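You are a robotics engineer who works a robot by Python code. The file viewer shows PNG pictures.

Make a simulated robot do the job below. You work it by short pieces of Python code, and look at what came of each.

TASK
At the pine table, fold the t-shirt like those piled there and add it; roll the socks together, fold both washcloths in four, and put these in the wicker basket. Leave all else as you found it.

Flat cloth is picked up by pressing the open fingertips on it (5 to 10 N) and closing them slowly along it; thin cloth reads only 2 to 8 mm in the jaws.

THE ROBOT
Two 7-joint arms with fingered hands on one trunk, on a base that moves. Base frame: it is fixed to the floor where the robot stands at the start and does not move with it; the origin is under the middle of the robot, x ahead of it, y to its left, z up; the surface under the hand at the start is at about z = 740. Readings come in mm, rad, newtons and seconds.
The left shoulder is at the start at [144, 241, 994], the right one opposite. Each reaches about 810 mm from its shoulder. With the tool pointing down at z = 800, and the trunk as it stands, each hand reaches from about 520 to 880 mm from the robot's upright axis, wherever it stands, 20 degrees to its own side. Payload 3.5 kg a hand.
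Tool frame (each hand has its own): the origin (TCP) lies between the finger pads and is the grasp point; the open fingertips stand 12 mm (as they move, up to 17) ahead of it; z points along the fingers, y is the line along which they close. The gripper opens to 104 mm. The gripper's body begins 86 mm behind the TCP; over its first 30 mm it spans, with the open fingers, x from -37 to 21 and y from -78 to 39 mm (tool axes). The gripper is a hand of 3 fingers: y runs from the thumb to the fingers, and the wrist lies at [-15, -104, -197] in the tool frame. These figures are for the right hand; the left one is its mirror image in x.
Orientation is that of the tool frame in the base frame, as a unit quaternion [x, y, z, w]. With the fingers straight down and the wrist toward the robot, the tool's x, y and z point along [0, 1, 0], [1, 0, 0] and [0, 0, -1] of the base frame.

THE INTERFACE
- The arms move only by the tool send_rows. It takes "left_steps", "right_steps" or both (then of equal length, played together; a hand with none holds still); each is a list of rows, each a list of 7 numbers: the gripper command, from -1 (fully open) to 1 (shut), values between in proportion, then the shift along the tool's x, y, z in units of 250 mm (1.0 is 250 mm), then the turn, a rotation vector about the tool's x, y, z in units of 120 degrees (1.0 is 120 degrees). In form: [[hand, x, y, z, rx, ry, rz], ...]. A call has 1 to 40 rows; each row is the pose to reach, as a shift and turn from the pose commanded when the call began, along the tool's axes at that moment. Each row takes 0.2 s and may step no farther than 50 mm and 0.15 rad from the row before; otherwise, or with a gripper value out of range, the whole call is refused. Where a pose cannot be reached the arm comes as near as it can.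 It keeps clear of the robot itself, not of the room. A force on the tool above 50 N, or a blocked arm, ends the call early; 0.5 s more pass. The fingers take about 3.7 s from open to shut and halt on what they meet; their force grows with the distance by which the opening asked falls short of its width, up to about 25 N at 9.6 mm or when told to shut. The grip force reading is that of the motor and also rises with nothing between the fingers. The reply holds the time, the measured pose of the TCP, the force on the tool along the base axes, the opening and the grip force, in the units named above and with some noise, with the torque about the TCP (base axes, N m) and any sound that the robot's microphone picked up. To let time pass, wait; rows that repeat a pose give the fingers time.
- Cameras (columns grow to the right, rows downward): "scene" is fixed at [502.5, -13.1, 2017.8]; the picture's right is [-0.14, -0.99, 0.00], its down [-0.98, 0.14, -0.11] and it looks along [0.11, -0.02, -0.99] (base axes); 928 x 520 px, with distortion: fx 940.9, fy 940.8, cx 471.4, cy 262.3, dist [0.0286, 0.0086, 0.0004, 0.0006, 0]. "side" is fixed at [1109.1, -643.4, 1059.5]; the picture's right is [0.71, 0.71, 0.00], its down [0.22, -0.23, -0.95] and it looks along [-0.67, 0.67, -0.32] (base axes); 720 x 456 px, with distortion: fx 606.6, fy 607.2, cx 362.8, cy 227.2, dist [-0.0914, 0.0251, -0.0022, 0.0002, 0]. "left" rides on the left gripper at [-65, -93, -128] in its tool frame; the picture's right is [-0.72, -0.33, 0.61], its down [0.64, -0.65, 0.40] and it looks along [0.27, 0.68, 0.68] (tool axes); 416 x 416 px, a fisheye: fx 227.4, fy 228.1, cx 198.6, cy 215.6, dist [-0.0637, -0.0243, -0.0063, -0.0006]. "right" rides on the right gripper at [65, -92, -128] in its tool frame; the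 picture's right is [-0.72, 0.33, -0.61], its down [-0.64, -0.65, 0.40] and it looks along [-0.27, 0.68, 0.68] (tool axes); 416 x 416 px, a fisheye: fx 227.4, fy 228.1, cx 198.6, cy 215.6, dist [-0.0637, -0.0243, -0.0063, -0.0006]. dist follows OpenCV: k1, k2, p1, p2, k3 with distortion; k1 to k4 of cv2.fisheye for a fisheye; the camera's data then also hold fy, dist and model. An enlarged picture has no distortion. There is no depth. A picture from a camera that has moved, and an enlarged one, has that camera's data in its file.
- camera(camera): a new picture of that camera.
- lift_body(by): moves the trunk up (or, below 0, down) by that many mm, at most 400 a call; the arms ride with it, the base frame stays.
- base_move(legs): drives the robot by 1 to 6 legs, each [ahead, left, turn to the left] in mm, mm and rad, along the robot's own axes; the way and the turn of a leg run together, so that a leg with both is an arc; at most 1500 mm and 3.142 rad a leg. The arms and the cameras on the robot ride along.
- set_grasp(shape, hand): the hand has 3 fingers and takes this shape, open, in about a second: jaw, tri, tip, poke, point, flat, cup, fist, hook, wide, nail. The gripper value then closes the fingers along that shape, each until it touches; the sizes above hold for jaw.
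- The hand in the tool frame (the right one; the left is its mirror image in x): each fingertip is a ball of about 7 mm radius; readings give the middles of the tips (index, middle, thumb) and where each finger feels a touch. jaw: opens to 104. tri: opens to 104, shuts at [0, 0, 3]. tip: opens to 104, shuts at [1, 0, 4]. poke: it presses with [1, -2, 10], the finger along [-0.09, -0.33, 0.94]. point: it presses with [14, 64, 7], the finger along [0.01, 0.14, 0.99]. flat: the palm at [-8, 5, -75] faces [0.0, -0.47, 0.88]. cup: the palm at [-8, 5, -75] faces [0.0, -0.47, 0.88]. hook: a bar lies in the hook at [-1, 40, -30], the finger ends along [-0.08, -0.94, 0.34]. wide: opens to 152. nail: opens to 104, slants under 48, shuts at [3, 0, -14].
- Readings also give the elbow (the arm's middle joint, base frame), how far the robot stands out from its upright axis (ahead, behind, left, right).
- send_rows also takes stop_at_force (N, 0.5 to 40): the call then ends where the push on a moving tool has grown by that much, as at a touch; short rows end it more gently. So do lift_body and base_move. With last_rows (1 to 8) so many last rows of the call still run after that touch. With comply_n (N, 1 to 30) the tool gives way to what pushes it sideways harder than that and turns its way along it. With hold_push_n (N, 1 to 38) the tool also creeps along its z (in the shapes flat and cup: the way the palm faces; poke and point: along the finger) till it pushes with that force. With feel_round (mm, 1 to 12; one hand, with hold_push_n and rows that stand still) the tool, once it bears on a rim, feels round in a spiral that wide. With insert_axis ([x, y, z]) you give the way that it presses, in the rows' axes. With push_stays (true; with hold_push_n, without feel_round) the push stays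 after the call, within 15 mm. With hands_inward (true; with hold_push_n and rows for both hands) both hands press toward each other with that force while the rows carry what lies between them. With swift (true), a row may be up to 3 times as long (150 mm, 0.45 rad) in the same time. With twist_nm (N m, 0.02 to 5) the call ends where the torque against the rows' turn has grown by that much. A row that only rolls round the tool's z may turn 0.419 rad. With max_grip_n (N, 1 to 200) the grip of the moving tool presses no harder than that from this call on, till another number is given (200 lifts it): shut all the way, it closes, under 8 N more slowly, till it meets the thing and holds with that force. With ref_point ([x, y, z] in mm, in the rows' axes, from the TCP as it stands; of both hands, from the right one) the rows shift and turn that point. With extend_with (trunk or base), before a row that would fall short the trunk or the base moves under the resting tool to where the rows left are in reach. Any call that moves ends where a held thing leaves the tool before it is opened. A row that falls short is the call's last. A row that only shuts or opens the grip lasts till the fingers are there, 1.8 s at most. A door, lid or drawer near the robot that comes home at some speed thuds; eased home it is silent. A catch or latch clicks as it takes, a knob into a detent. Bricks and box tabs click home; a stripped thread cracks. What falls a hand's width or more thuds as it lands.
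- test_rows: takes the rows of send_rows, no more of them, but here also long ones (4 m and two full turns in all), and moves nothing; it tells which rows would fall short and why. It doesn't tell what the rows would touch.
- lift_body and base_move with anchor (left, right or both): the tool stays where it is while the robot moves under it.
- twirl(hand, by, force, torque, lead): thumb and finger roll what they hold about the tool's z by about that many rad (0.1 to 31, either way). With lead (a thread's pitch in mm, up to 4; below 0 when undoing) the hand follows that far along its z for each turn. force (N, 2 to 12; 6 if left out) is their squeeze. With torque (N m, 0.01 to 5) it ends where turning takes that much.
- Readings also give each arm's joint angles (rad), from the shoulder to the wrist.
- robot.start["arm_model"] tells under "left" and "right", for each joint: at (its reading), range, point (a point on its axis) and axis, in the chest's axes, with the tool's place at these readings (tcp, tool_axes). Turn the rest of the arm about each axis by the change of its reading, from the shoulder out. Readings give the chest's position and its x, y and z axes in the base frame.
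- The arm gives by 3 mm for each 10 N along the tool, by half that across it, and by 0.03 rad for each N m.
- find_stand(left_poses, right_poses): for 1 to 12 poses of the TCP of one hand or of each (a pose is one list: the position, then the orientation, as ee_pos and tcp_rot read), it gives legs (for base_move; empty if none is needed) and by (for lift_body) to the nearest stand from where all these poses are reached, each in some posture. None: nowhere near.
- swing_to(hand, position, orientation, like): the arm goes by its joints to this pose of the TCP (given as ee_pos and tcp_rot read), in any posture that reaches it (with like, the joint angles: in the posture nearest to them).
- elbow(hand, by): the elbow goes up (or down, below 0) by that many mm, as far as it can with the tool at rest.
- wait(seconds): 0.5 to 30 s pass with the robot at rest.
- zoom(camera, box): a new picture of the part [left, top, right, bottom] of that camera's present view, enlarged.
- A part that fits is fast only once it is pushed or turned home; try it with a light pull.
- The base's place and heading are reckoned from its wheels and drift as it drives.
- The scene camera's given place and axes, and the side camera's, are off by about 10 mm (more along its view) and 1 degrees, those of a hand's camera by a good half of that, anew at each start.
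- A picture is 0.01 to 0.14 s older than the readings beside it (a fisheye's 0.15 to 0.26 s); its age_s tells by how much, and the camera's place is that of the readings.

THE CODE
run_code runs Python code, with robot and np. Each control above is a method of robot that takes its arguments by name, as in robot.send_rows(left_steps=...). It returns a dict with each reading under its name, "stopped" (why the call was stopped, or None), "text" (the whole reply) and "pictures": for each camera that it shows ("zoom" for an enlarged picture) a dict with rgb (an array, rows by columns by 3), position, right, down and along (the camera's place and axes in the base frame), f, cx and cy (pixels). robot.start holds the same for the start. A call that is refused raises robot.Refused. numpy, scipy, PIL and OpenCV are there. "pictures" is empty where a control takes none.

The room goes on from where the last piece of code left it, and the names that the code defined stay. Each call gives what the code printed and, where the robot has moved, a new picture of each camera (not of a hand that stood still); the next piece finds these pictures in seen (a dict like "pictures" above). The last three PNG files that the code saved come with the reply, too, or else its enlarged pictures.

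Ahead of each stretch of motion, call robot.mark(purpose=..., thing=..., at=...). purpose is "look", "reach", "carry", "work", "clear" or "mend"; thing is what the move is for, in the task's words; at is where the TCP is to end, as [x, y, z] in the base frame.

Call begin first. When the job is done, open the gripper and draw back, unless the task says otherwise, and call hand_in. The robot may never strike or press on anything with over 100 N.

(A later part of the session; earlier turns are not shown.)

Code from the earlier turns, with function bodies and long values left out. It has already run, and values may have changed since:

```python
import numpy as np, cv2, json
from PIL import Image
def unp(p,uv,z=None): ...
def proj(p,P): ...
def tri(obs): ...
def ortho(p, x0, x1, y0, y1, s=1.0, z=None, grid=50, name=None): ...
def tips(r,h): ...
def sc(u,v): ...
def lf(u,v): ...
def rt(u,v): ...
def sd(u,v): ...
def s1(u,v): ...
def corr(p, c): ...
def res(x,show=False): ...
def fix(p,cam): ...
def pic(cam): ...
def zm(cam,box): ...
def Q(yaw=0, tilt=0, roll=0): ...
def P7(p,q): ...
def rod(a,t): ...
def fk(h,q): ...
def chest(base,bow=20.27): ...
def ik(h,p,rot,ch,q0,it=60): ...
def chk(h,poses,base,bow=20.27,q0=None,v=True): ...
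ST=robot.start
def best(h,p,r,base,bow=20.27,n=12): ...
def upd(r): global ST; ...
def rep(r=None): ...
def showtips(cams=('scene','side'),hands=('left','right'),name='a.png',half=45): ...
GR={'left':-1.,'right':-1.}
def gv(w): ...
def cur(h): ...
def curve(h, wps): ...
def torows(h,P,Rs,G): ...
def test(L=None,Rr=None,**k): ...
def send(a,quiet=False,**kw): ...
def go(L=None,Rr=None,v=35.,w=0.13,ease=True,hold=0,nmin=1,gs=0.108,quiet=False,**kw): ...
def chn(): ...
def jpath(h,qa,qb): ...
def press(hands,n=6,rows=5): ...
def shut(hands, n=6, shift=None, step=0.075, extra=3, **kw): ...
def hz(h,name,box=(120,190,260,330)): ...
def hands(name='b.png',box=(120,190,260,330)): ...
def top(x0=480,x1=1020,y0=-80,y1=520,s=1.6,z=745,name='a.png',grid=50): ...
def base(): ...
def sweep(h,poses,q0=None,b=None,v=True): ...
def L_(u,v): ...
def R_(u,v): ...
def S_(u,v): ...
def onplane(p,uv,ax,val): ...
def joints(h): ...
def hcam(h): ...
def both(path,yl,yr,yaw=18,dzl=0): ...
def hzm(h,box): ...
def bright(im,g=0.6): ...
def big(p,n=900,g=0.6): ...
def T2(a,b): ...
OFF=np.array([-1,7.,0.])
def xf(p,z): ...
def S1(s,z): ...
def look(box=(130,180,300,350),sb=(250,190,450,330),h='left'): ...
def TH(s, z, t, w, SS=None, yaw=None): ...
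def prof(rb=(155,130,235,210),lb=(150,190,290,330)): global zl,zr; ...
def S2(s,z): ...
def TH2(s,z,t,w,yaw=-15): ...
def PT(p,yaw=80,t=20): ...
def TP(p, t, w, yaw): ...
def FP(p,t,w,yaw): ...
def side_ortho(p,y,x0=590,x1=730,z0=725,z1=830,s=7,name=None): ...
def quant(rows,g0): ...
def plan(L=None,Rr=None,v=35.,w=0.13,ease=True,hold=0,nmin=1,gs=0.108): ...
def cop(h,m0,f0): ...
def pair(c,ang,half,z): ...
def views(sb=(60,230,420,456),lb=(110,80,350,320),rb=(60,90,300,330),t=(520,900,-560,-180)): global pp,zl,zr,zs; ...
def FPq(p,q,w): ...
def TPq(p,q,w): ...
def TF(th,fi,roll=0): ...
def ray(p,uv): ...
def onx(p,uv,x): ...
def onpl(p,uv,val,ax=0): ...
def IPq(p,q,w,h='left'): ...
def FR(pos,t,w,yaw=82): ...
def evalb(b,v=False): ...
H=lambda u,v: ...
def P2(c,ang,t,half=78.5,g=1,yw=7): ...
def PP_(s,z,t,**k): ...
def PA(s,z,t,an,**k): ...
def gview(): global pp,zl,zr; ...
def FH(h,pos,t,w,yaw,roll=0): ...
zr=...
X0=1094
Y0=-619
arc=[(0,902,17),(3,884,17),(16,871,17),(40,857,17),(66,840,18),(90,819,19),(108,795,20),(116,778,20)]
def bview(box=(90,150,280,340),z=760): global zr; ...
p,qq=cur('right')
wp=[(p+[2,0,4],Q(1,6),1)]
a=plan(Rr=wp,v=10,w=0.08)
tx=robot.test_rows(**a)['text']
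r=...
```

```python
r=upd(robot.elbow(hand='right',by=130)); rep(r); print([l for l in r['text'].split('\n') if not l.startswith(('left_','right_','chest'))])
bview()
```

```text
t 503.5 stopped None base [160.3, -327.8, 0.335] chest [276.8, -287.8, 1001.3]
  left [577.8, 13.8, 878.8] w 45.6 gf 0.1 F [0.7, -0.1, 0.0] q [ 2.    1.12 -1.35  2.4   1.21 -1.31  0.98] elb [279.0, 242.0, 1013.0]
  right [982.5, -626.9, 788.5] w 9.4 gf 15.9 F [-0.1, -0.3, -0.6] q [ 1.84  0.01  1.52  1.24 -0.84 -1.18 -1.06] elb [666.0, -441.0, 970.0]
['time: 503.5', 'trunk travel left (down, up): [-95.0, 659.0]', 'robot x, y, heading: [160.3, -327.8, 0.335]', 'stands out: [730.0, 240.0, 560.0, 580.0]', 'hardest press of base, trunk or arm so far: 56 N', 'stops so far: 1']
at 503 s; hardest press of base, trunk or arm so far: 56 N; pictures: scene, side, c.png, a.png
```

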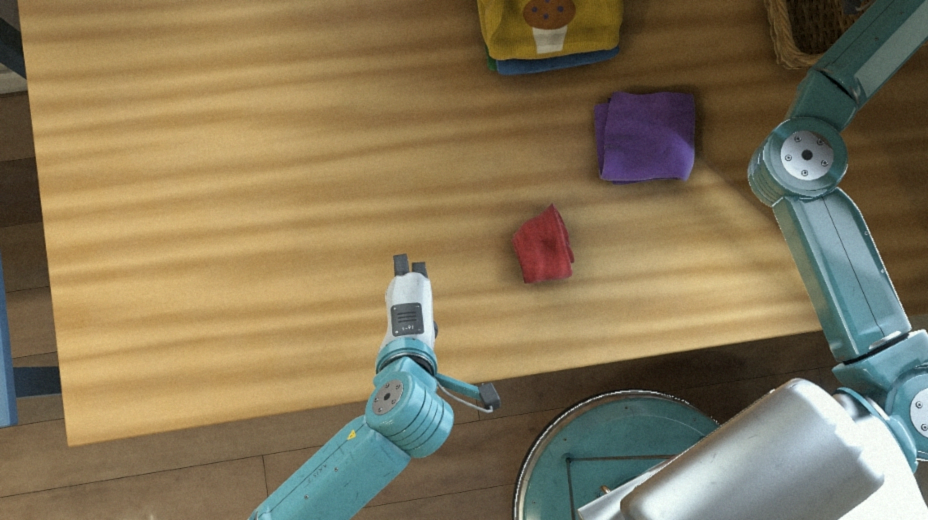

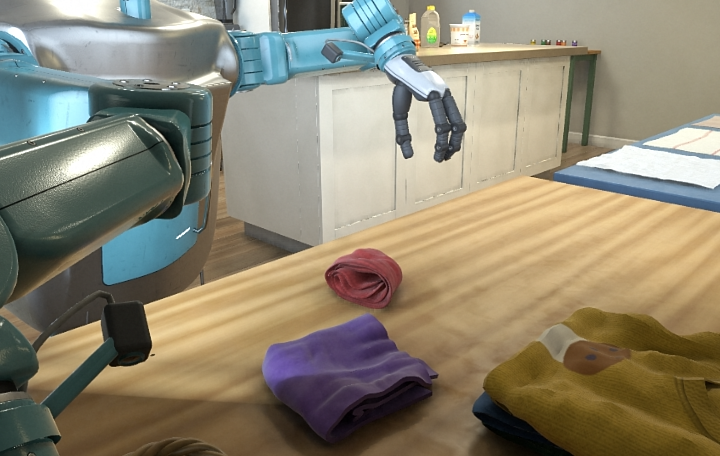

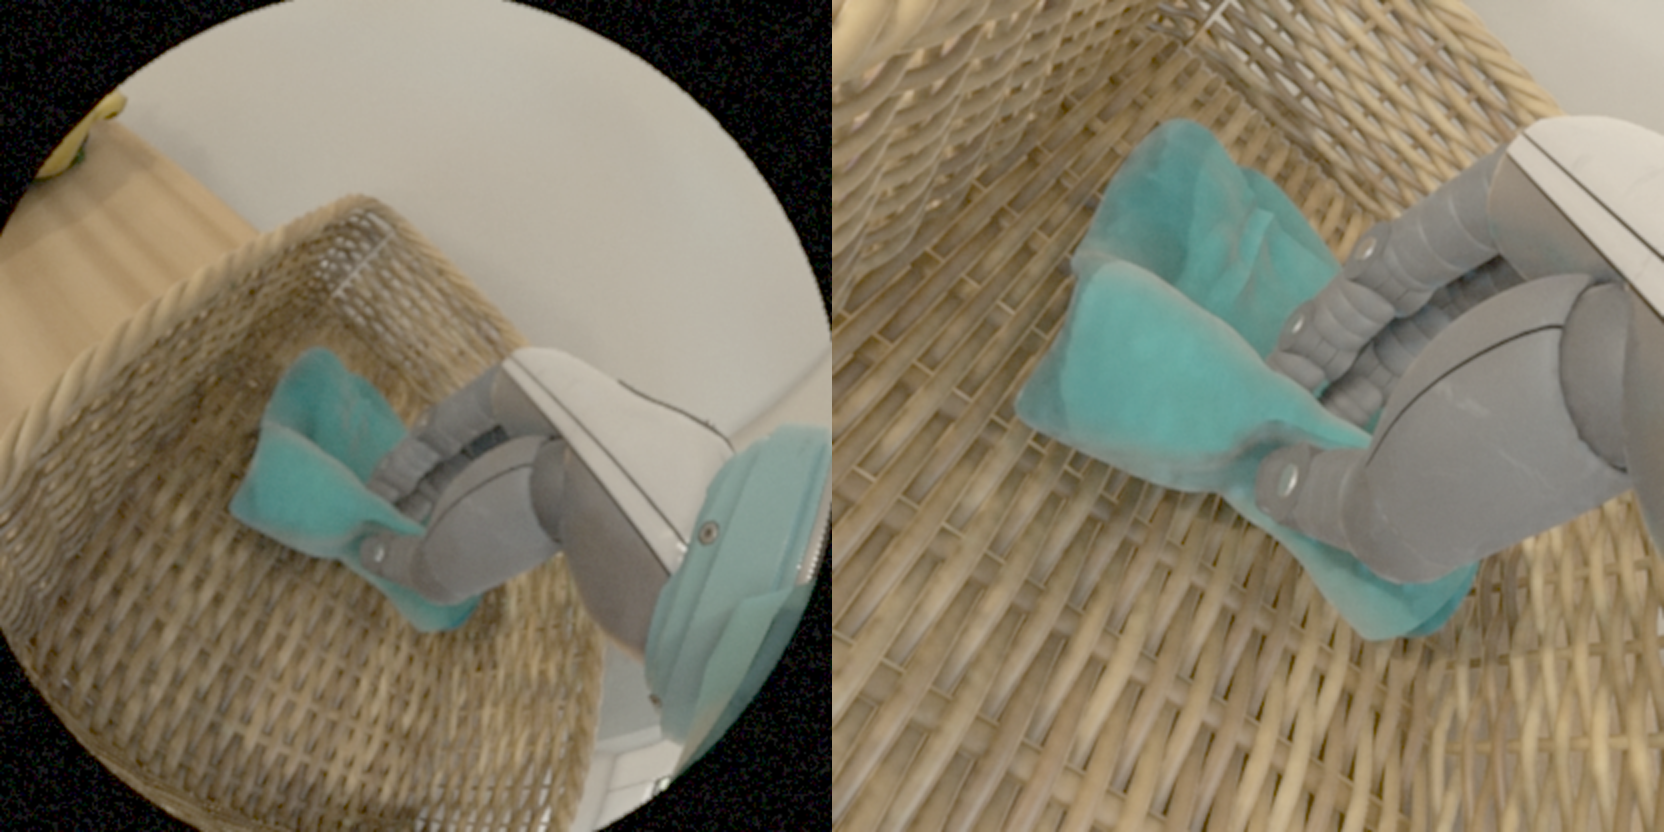

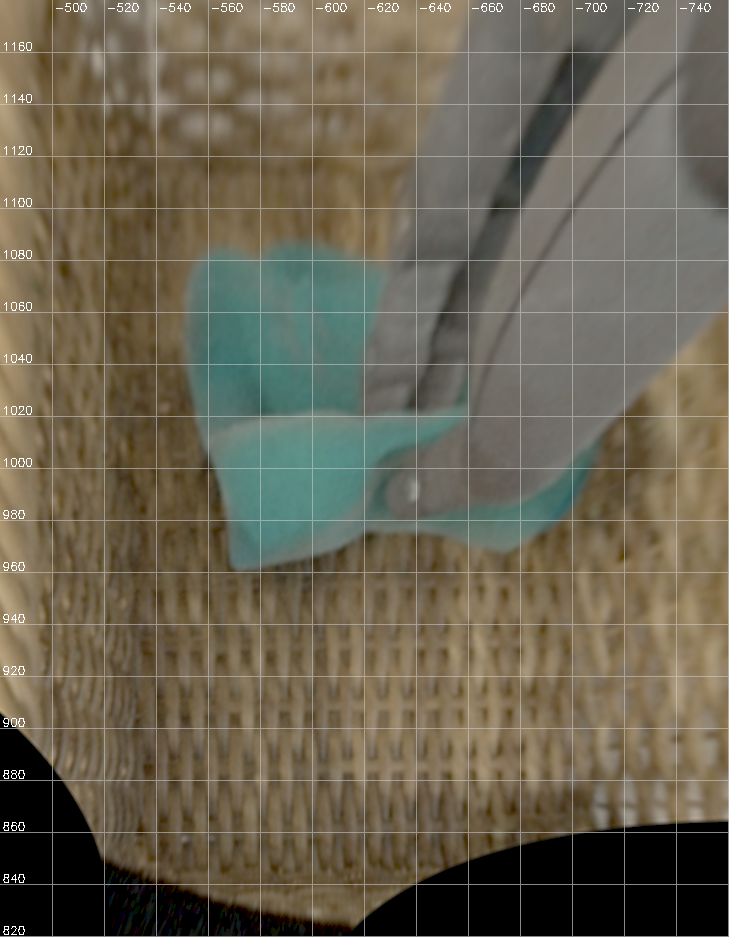

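```python
robot.mark(purpose='carry',thing='green washcloth: set it down in the basket',at=[978,-626,774])
go(Rr=[([977,-619,774],Q(1,10),1)],v=7)
fr=(tips(ST,'right')+OFF)[:2].mean(0); print(fr)
if ST['right_elbow'][2]>900:
    robot.mark(purpose='clear',thing='green washcloth: let go',at=[960,-626,775])
    go(Rr=[FH('right',fr,8,22,1),FH('right',fr+[0,0,1],4,44,1)],v=6,w=0.06,gs=0.11,hold=1)
print(tips(ST,'right')+OFF); bview()
```

```text
t 504.6 stopped None base [160.3, -327.8, 0.335] chest [276.5, -287.6, 1001.4]
  left [577.6, 14.0, 878.8] w 45.6 gf 0.0 F [0.7, -0.3, 0.0] q [ 2.    1.12 -1.35  2.4   1.21 -1.31  0.98] elb [279.0, 242.0, 1013.0]
  right [977.7, -626.5, 775.0] w 9.4 gf 15.8 F [-0.4, 0.6, 2.5] q [ 1.8  -0.03  1.55  1.34 -0.71 -1.16 -1.16] elb [662.0, -430.0, 957.0]
  >> right joints allow a turn about the tool's z of: [1.745, -1.047] | hardest press of base, trunk or arm so far: 56 N | stops so far: 1
[ 988.128 -621.605  773.481]
t 507.3 stopped None base [160.3, -327.8, 0.335] chest [276.7, -287.7, 1001.4]
  left [577.8, 13.9, 878.9] w 45.6 gf 0.1 F [0.7, -0.2, 0.1] q [ 2.    1.12 -1.35  2.4   1.21 -1.31  0.98] elb [279.0, 242.0, 1013.0]
  right [959.9, -626.8, 775.6] w 44.9 gf 0.1 F [0.8, -0.1, -0.3] q [ 1.81 -0.03  1.52  1.35 -0.82 -1.23 -1.1 ] elb [663.0, -430.0, 962.0]
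  >> right joints allow a turn about the tool's z of: [1.745, -1.047] | hardest press of base, trunk or arm so far: 56 N | stops so far: 1
[[ 988.71  -613.124  773.775]
 [ 989.145 -629.521  774.029]
 [ 929.291 -620.747  770.649]]
at 507 s; hardest press of base, trunk or arm so far: 56 N; pictures: scene, right, side, c.png, a.png
```

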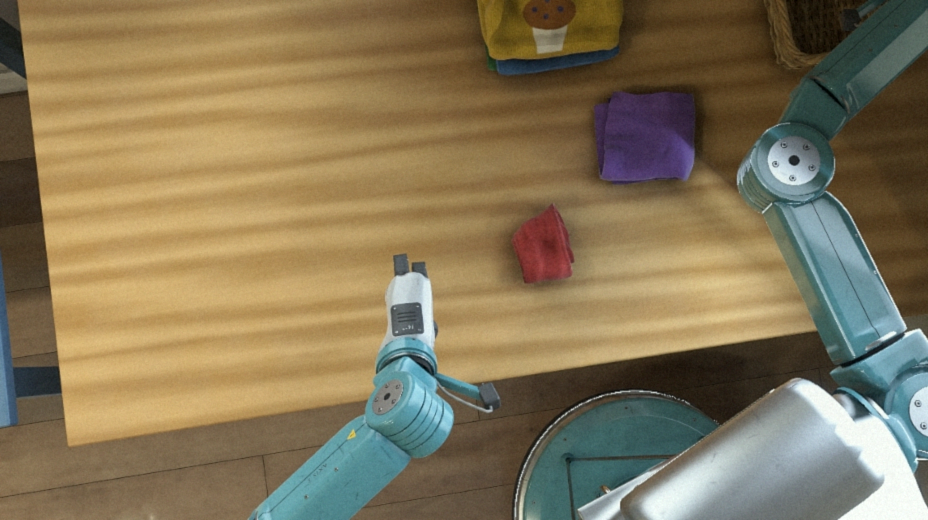

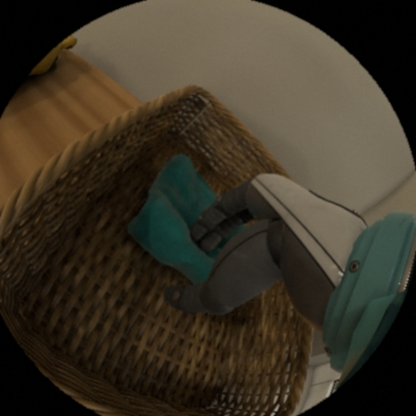

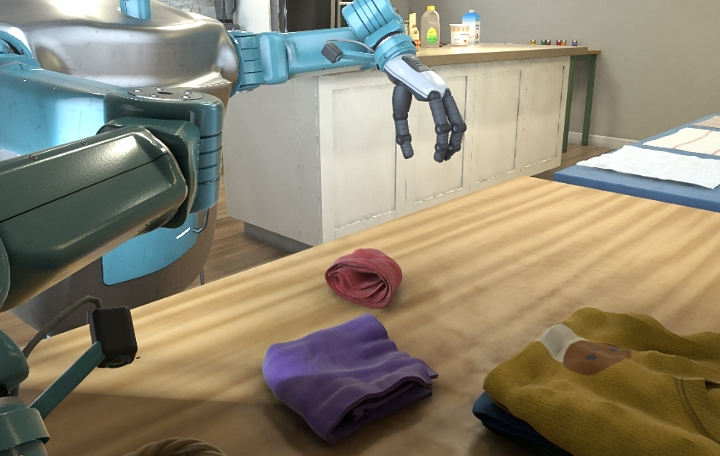

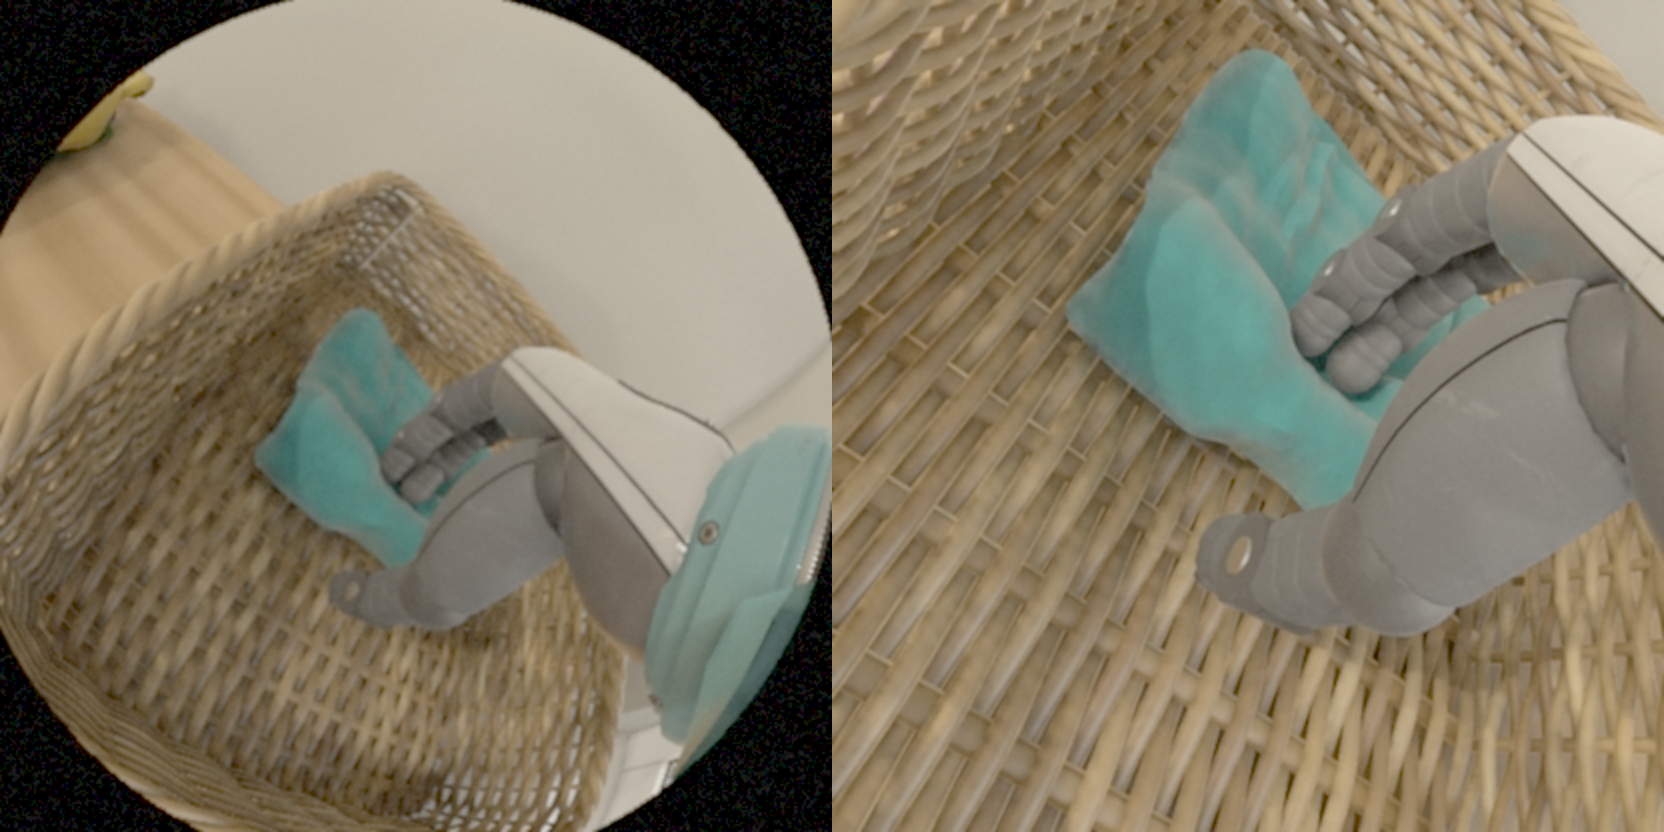

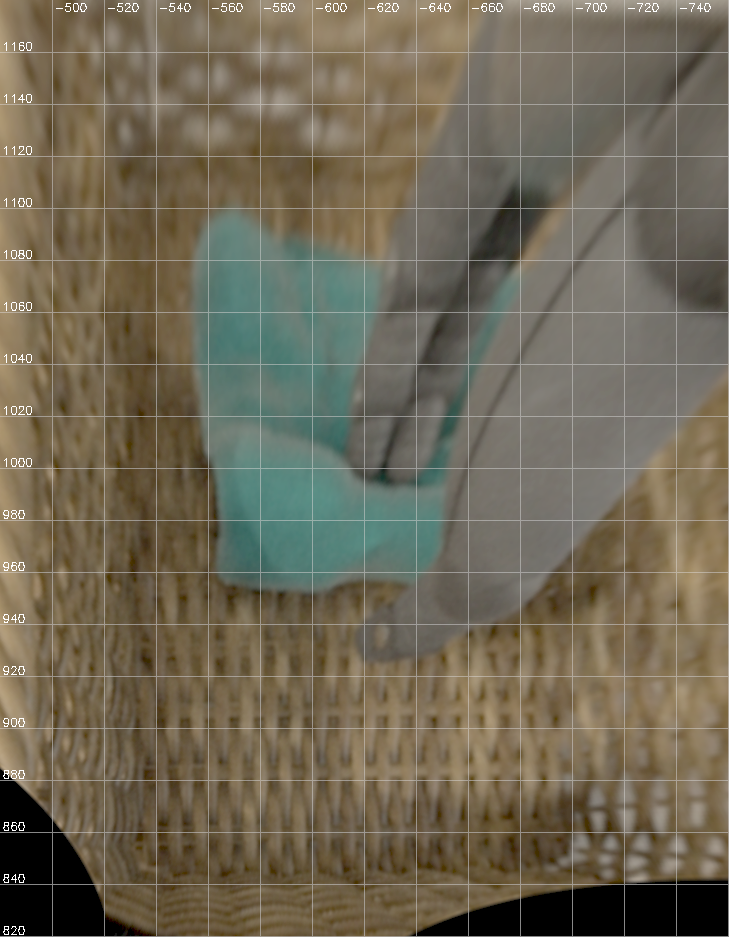

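```python
p,qq=cur('right')
robot.mark(purpose='clear',thing='green washcloth',at=[1000,-640,860])
wp=[(p+[3,0,25],qq,GR['right']),([1000,-635,860],Q(-4,0),GR['right'])]
sweep('right',[(w_[0],w_[1]) for w_ in wp])
a=plan(Rr=wp,v=22); tx=robot.test_rows(**a)['text']; print(len(a['right_steps']),tx[:200])
if tx.startswith('every row'):
    send(a); bview(box=(90,180,250,340),z=762)
```

```text
right [ 962. -620.  801.] [] err 0 margin 0.38 j2 elbow [ 663. -426.  961.] q [ 1.8  -0.02  1.41  1.33 -0.8  -1.3  -1.03]
  right [1000 -635  860] [] err 0 margin 0.57 j2 elbow [ 673. -481. 1000.] q [ 1.92  0.17  1.28  0.92 -0.99 -1.28 -0.68]
6 every row is in reach
right fingertips at the last pose, as now bent (base frame): [[1031.0, -637.0, 855.0], [1030.0, -654.0, 855.0], [971.0, -639.0, 856.0]]
t 509.3 stopped None base [160.3, -327.8, 0.335] chest [277.0, -287.6, 1000.8]
  left [577.8, 13.9, 878.8] w 45.6 gf 0.1 F [0.6, -0.3, 0.3] q [ 2.    1.12 -1.35  2.4   1.21 -1.31  0.98] elb [279.0, 242.0, 1012.0]
  right [1001.0, -640.8, 858.6] w 43.3 gf 0.0 F [-0.2, 0.0, -0.7] q [ 1.94  0.16  1.33  0.92 -1.03 -1.26 -0.69] elb [674.0, -486.0, 1005.0]
  >> right joints allow a turn about the tool's z of: [1.047, -0.524] | hardest press of base, trunk or arm so far: 56 N | stops so far: 1
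at 509 s; hardest press of base, trunk or arm so far: 56 N; pictures: scene, right, side, c.png, a.png
```

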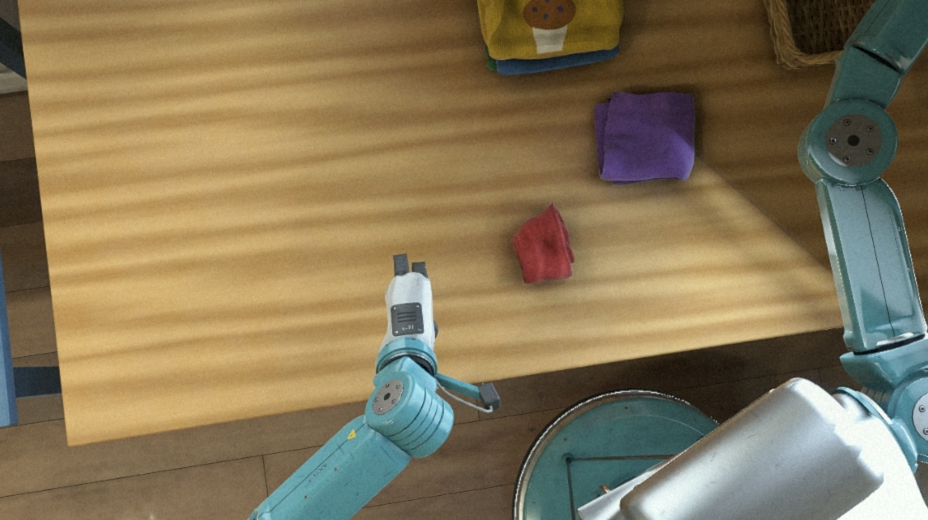

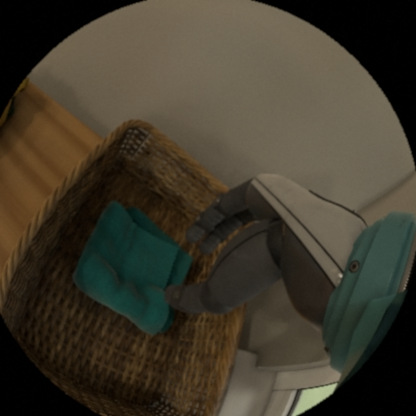

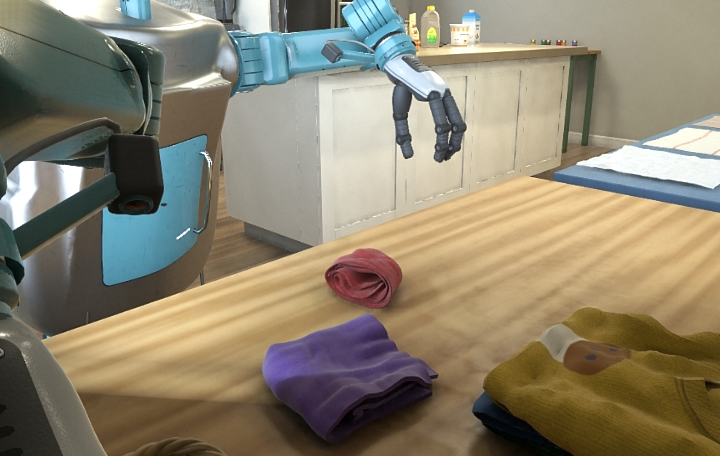

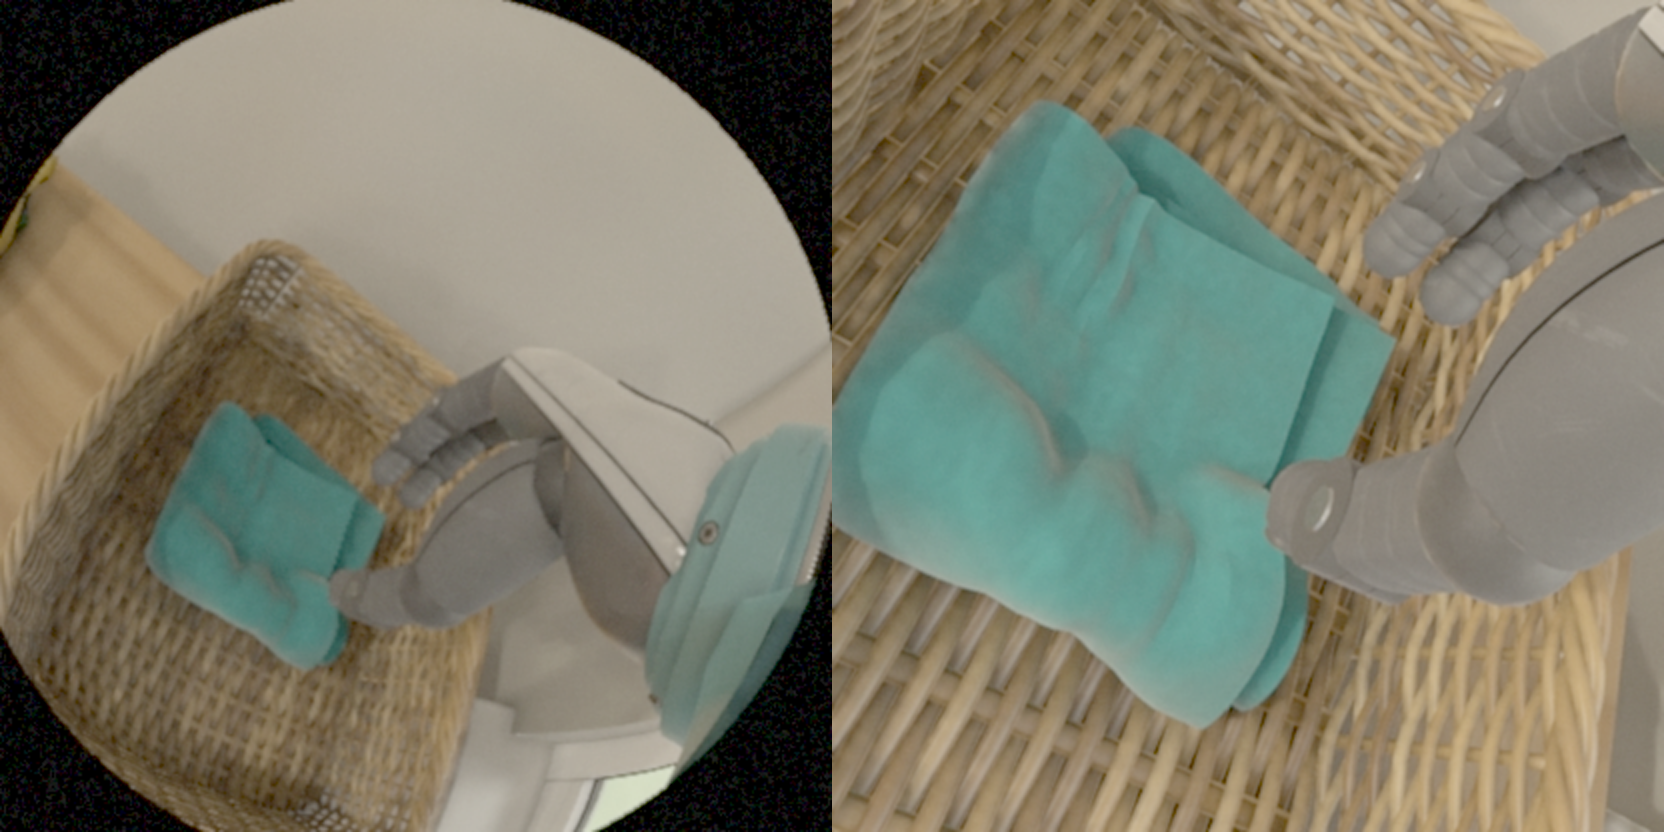

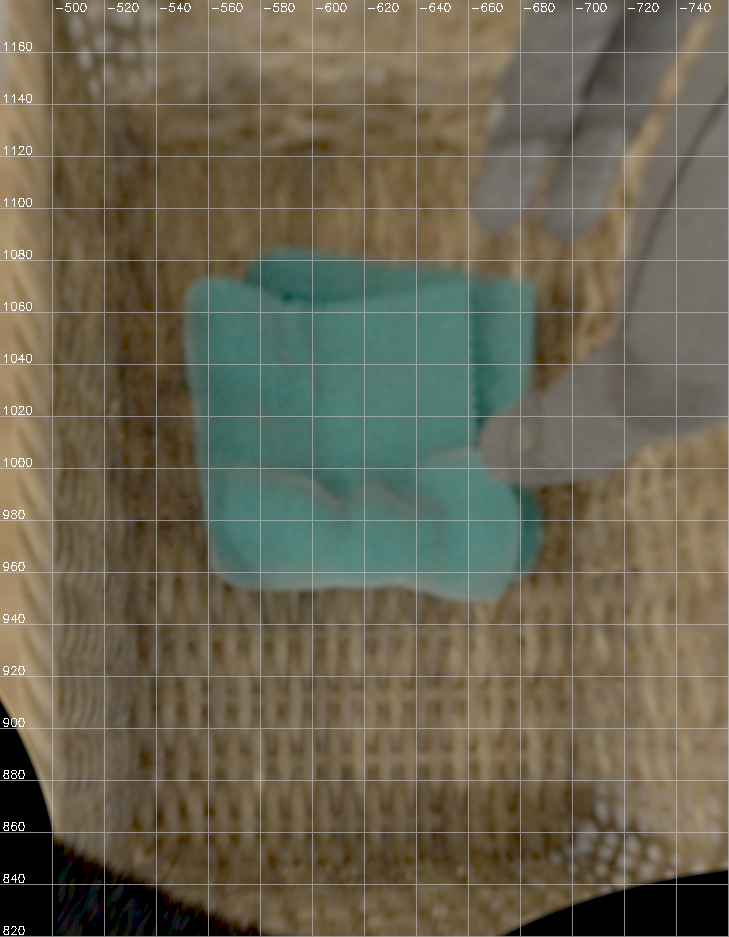

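```python
qd=Q(-10,4)
wp=[([992,-624,815],Q(-8,3),gv(36)),([990,-620,790],qd,gv(34))]
sweep('right',[(w_[0],w_[1]) for w_ in wp]+[([990,-620,773],qd),([1030,-620,773],qd)])
a=plan(Rr=wp,v=18); tx=robot.test_rows(**a)['text']; print(len(a['right_steps']),tx[:200])
if tx.startswith('every row'):
    robot.mark(purpose='carry',thing='green washcloth: slide it to the far end of the basket',at=[1031,-627,773])
    send(a)
    if ST['right_elbow'][2]>900:
        go(Rr=[([990,-620,768],qd,GR['right'])],v=5,stop_at_force=3)
        print(tips(ST,'right')+OFF)
        d=cur('right')[1].inv().apply([18,0,0])/250
        send({'right_steps':[[GR['right'],*(d*t),0,0,0] for t in(0.1,0.35,0.65,0.9,1)]},hold_push_n=3)
        bview(box=(110,140,290,320),z=765)
```

```text
right [ 992 -624  815] [] err 0 margin 0.45 j2 elbow [ 667. -444.  957.] q [ 1.77  0.04  1.27  1.14 -0.87 -1.23 -0.7 ]
  right [ 990 -620  790] [] err 0 margin 0.43 j2 elbow [ 659. -441.  920.] q [ 1.64  0.03  1.17  1.19 -0.74 -1.23 -0.62]
  right [ 990 -620  773] [] err 0 margin 0.46 j2 elbow [ 653. -452.  894.] q [ 1.54  0.06  1.06  1.19 -0.62 -1.26 -0.56]
  right [1030 -620  773] [] err 0 margin 0.61 j2 elbow [ 664. -492.  916.] q [ 1.6   0.21  0.97  0.85 -0.61 -1.14 -0.39]
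6 every row is in reach
right fingertips at the last pose, as now bent (base frame): [[1021.0, -627.0, 789.0], [1018.0, -643.0, 789.0], [962.0, -623.0, 786.0]]
t 510.8 stopped None base [160.3, -327.8, 0.335] chest [276.8, -287.6, 1001.1]
  left [577.8, 13.9, 878.8] w 45.6 gf 0.0 F [0.5, -0.4, 0.4] q [ 2.    1.12 -1.35  2.4   1.21 -1.31  0.98] elb [279.0, 242.0, 1013.0]
  right [991.5, -627.3, 790.4] w 34.6 gf 0.1 F [0.4, 0.2, -0.4] q [ 1.79 -0.01  1.41  1.19 -0.92 -1.11 -0.75] elb [664.0, -437.0, 958.0]
  >> right joints allow a turn about the tool's z of: [1.222, -0.873] | hardest press of base, trunk or arm so far: 56 N | stops so far: 1
t 512.5 stopped stopped in row 6 (right hand): the force on the tool changed by as much as was asked; the commanded pose now lies on the row's line, as far along as the tool got base [160.3, -327.8, 0.335] chest [276.5, -287.6, 1001.2]
  left [577.5, 14.0, 878.8] w 45.6 gf 0.1 F [0.5, -0.3, 0.4] q [ 2.    1.12 -1.35  2.4   1.21 -1.31  0.98] elb [279.0, 242.0, 1013.0]
  right [991.0, -627.5, 774.4] w 31.5 gf 0.1 F [-0.4, 0.1, 2.7] q [ 1.76 -0.01  1.42  1.19 -0.9  -1.09 -0.75] elb [663.0, -436.0, 948.0]
  >> right joints allow a turn about the tool's z of: [1.222, -0.873] | hardest press of base, trunk or arm so far: 56 N | stops so far: 1 | stopped in row 6 (right hand): the force on the tool changed by as much as was asked; the commanded pose now lies on the row's line, as far along as the tool got
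[[1015.11  -619.033  771.73 ]
 [1012.278 -635.898  771.633]
 [ 965.476 -616.174  769.322]]
t 514.0 stopped None base [160.3, -327.8, 0.335] chest [276.5, -287.6, 1001.2]
  left [577.5, 14.0, 878.9] w 45.6 gf 0.1 F [0.4, -0.4, 0.2] q [ 2.    1.12 -1.35  2.4   1.21 -1.31  0.98] elb [279.0, 242.0, 1013.0]
  right [1009.1, -626.4, 774.3] w 35.1 gf 0.0 F [-1.1, 0.5, 2.3] q [ 1.76  0.04  1.4   1.05 -0.92 -1.05 -0.67] elb [667.0, -453.0, 951.0]
  >> right joints allow a turn about the tool's z of: [1.047, -0.698] | hardest press of base, trunk or arm so far: 56 N | stops so far: 1
at 514 s; hardest press of base, trunk or arm so far: 56 N; pictures: scene, right, side, c.png, a.png
```

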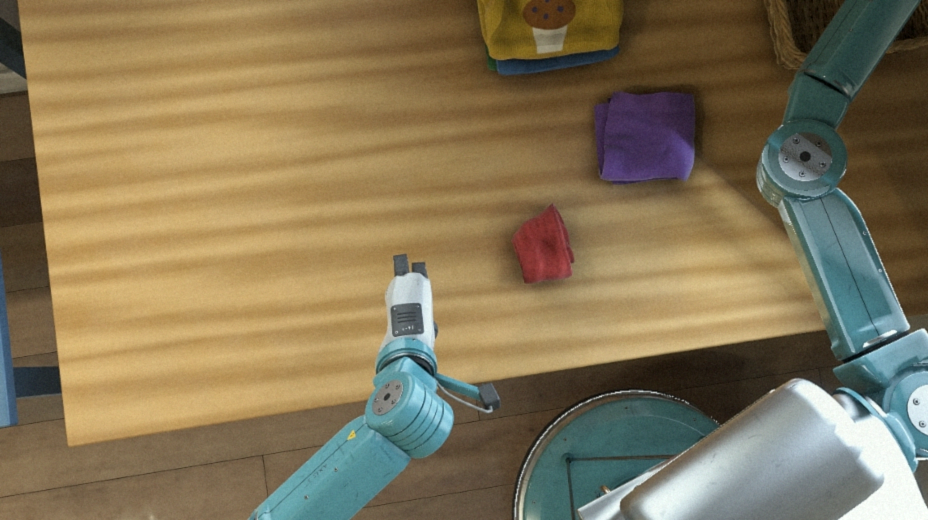

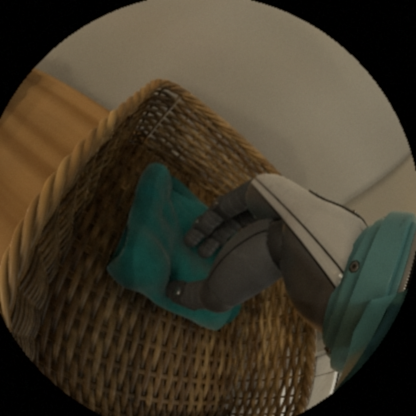

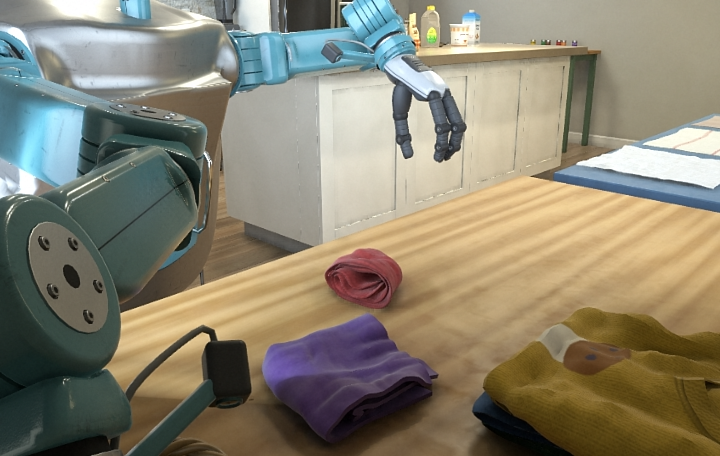

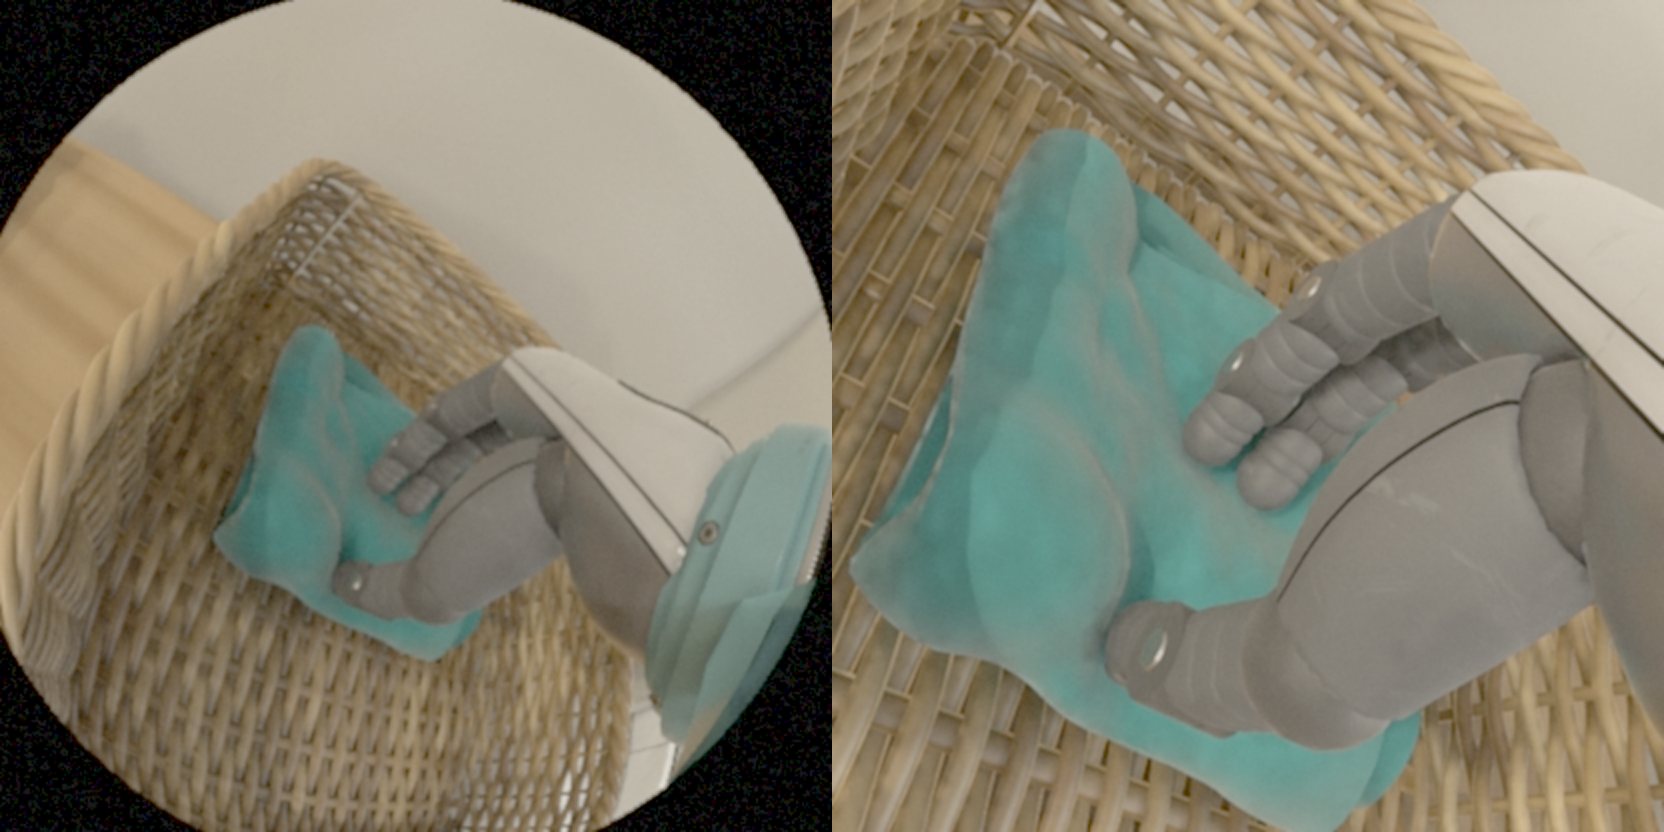

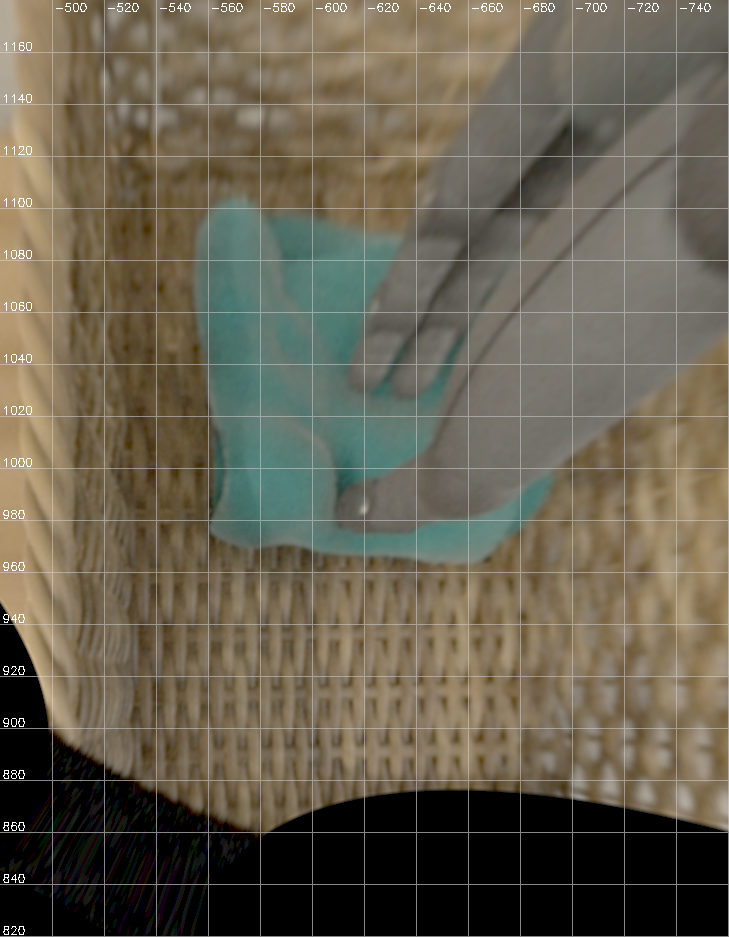

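```python
d=cur('right')[1].inv().apply([26,0,0])/250
send({'right_steps':[[GR['right'],*(d*t),0,0,0] for t in(0.1,0.3,0.52,0.74,0.92,1)]},hold_push_n=3)
p,qq=cur('right')
robot.mark(purpose='clear',thing='green washcloth',at=[1000,-630,880])
wp=[(p+[-3,0,25],Q(-10,6),GR['right']),([1000,-628,880],Q(-6,2),gv(44))]
a=plan(Rr=wp,v=24); tx=robot.test_rows(**a)['text']; print(len(a['right_steps']),tx[:100])
if tx.startswith('every row'):
    send(a); bview(box=(70,160,230,320),z=760)
```

```text
t 515.6 stopped None base [160.3, -327.8, 0.335] chest [276.4, -287.7, 1001.2]
  left [577.5, 14.0, 879.0] w 45.6 gf 0.1 F [0.4, -0.4, 0.4] q [ 2.    1.12 -1.35  2.4   1.21 -1.31  0.98] elb [279.0, 242.0, 1013.0]
  right [1035.5, -627.0, 774.2] w 31.7 gf 0.2 F [-1.7, 0.6, 2.6] q [ 1.78  0.16  1.37  0.79 -0.98 -0.98 -0.52] elb [672.0, -486.0, 956.0]
  >> right joints allow a turn about the tool's z of: [0.698, -0.524] | hardest press of base, trunk or arm so far: 56 N | stops so far: 1
7 every row is in reach
right fingertips at the last pose, as now bent (base frame): [[1025.0, -632.0,
t 517.5 stopped None base [160.3, -327.8, 0.335] chest [276.8, -287.6, 1000.9]
  left [577.7, 13.9, 878.8] w 45.6 gf 0.0 F [0.7, -0.3, 0.3] q [ 2.    1.12 -1.35  2.4   1.21 -1.31  0.98] elb [279.0, 242.0, 1013.0]
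  right [1000.6, -634.1, 879.3] w 43.9 gf 0.0 F [0.2, 0.4, -0.6] q [ 1.96  0.11  1.31  1.   -1.03 -1.26 -0.68] elb [672.0, -470.0, 1010.0]
  >> right joints allow a turn about the tool's z of: [1.047, -0.524] | hardest press of base, trunk or arm so far: 56 N | stops so far: 1
at 517 s; hardest press of base, trunk or arm so far: 56 N; pictures: scene, right, side, c.png, a.png
```

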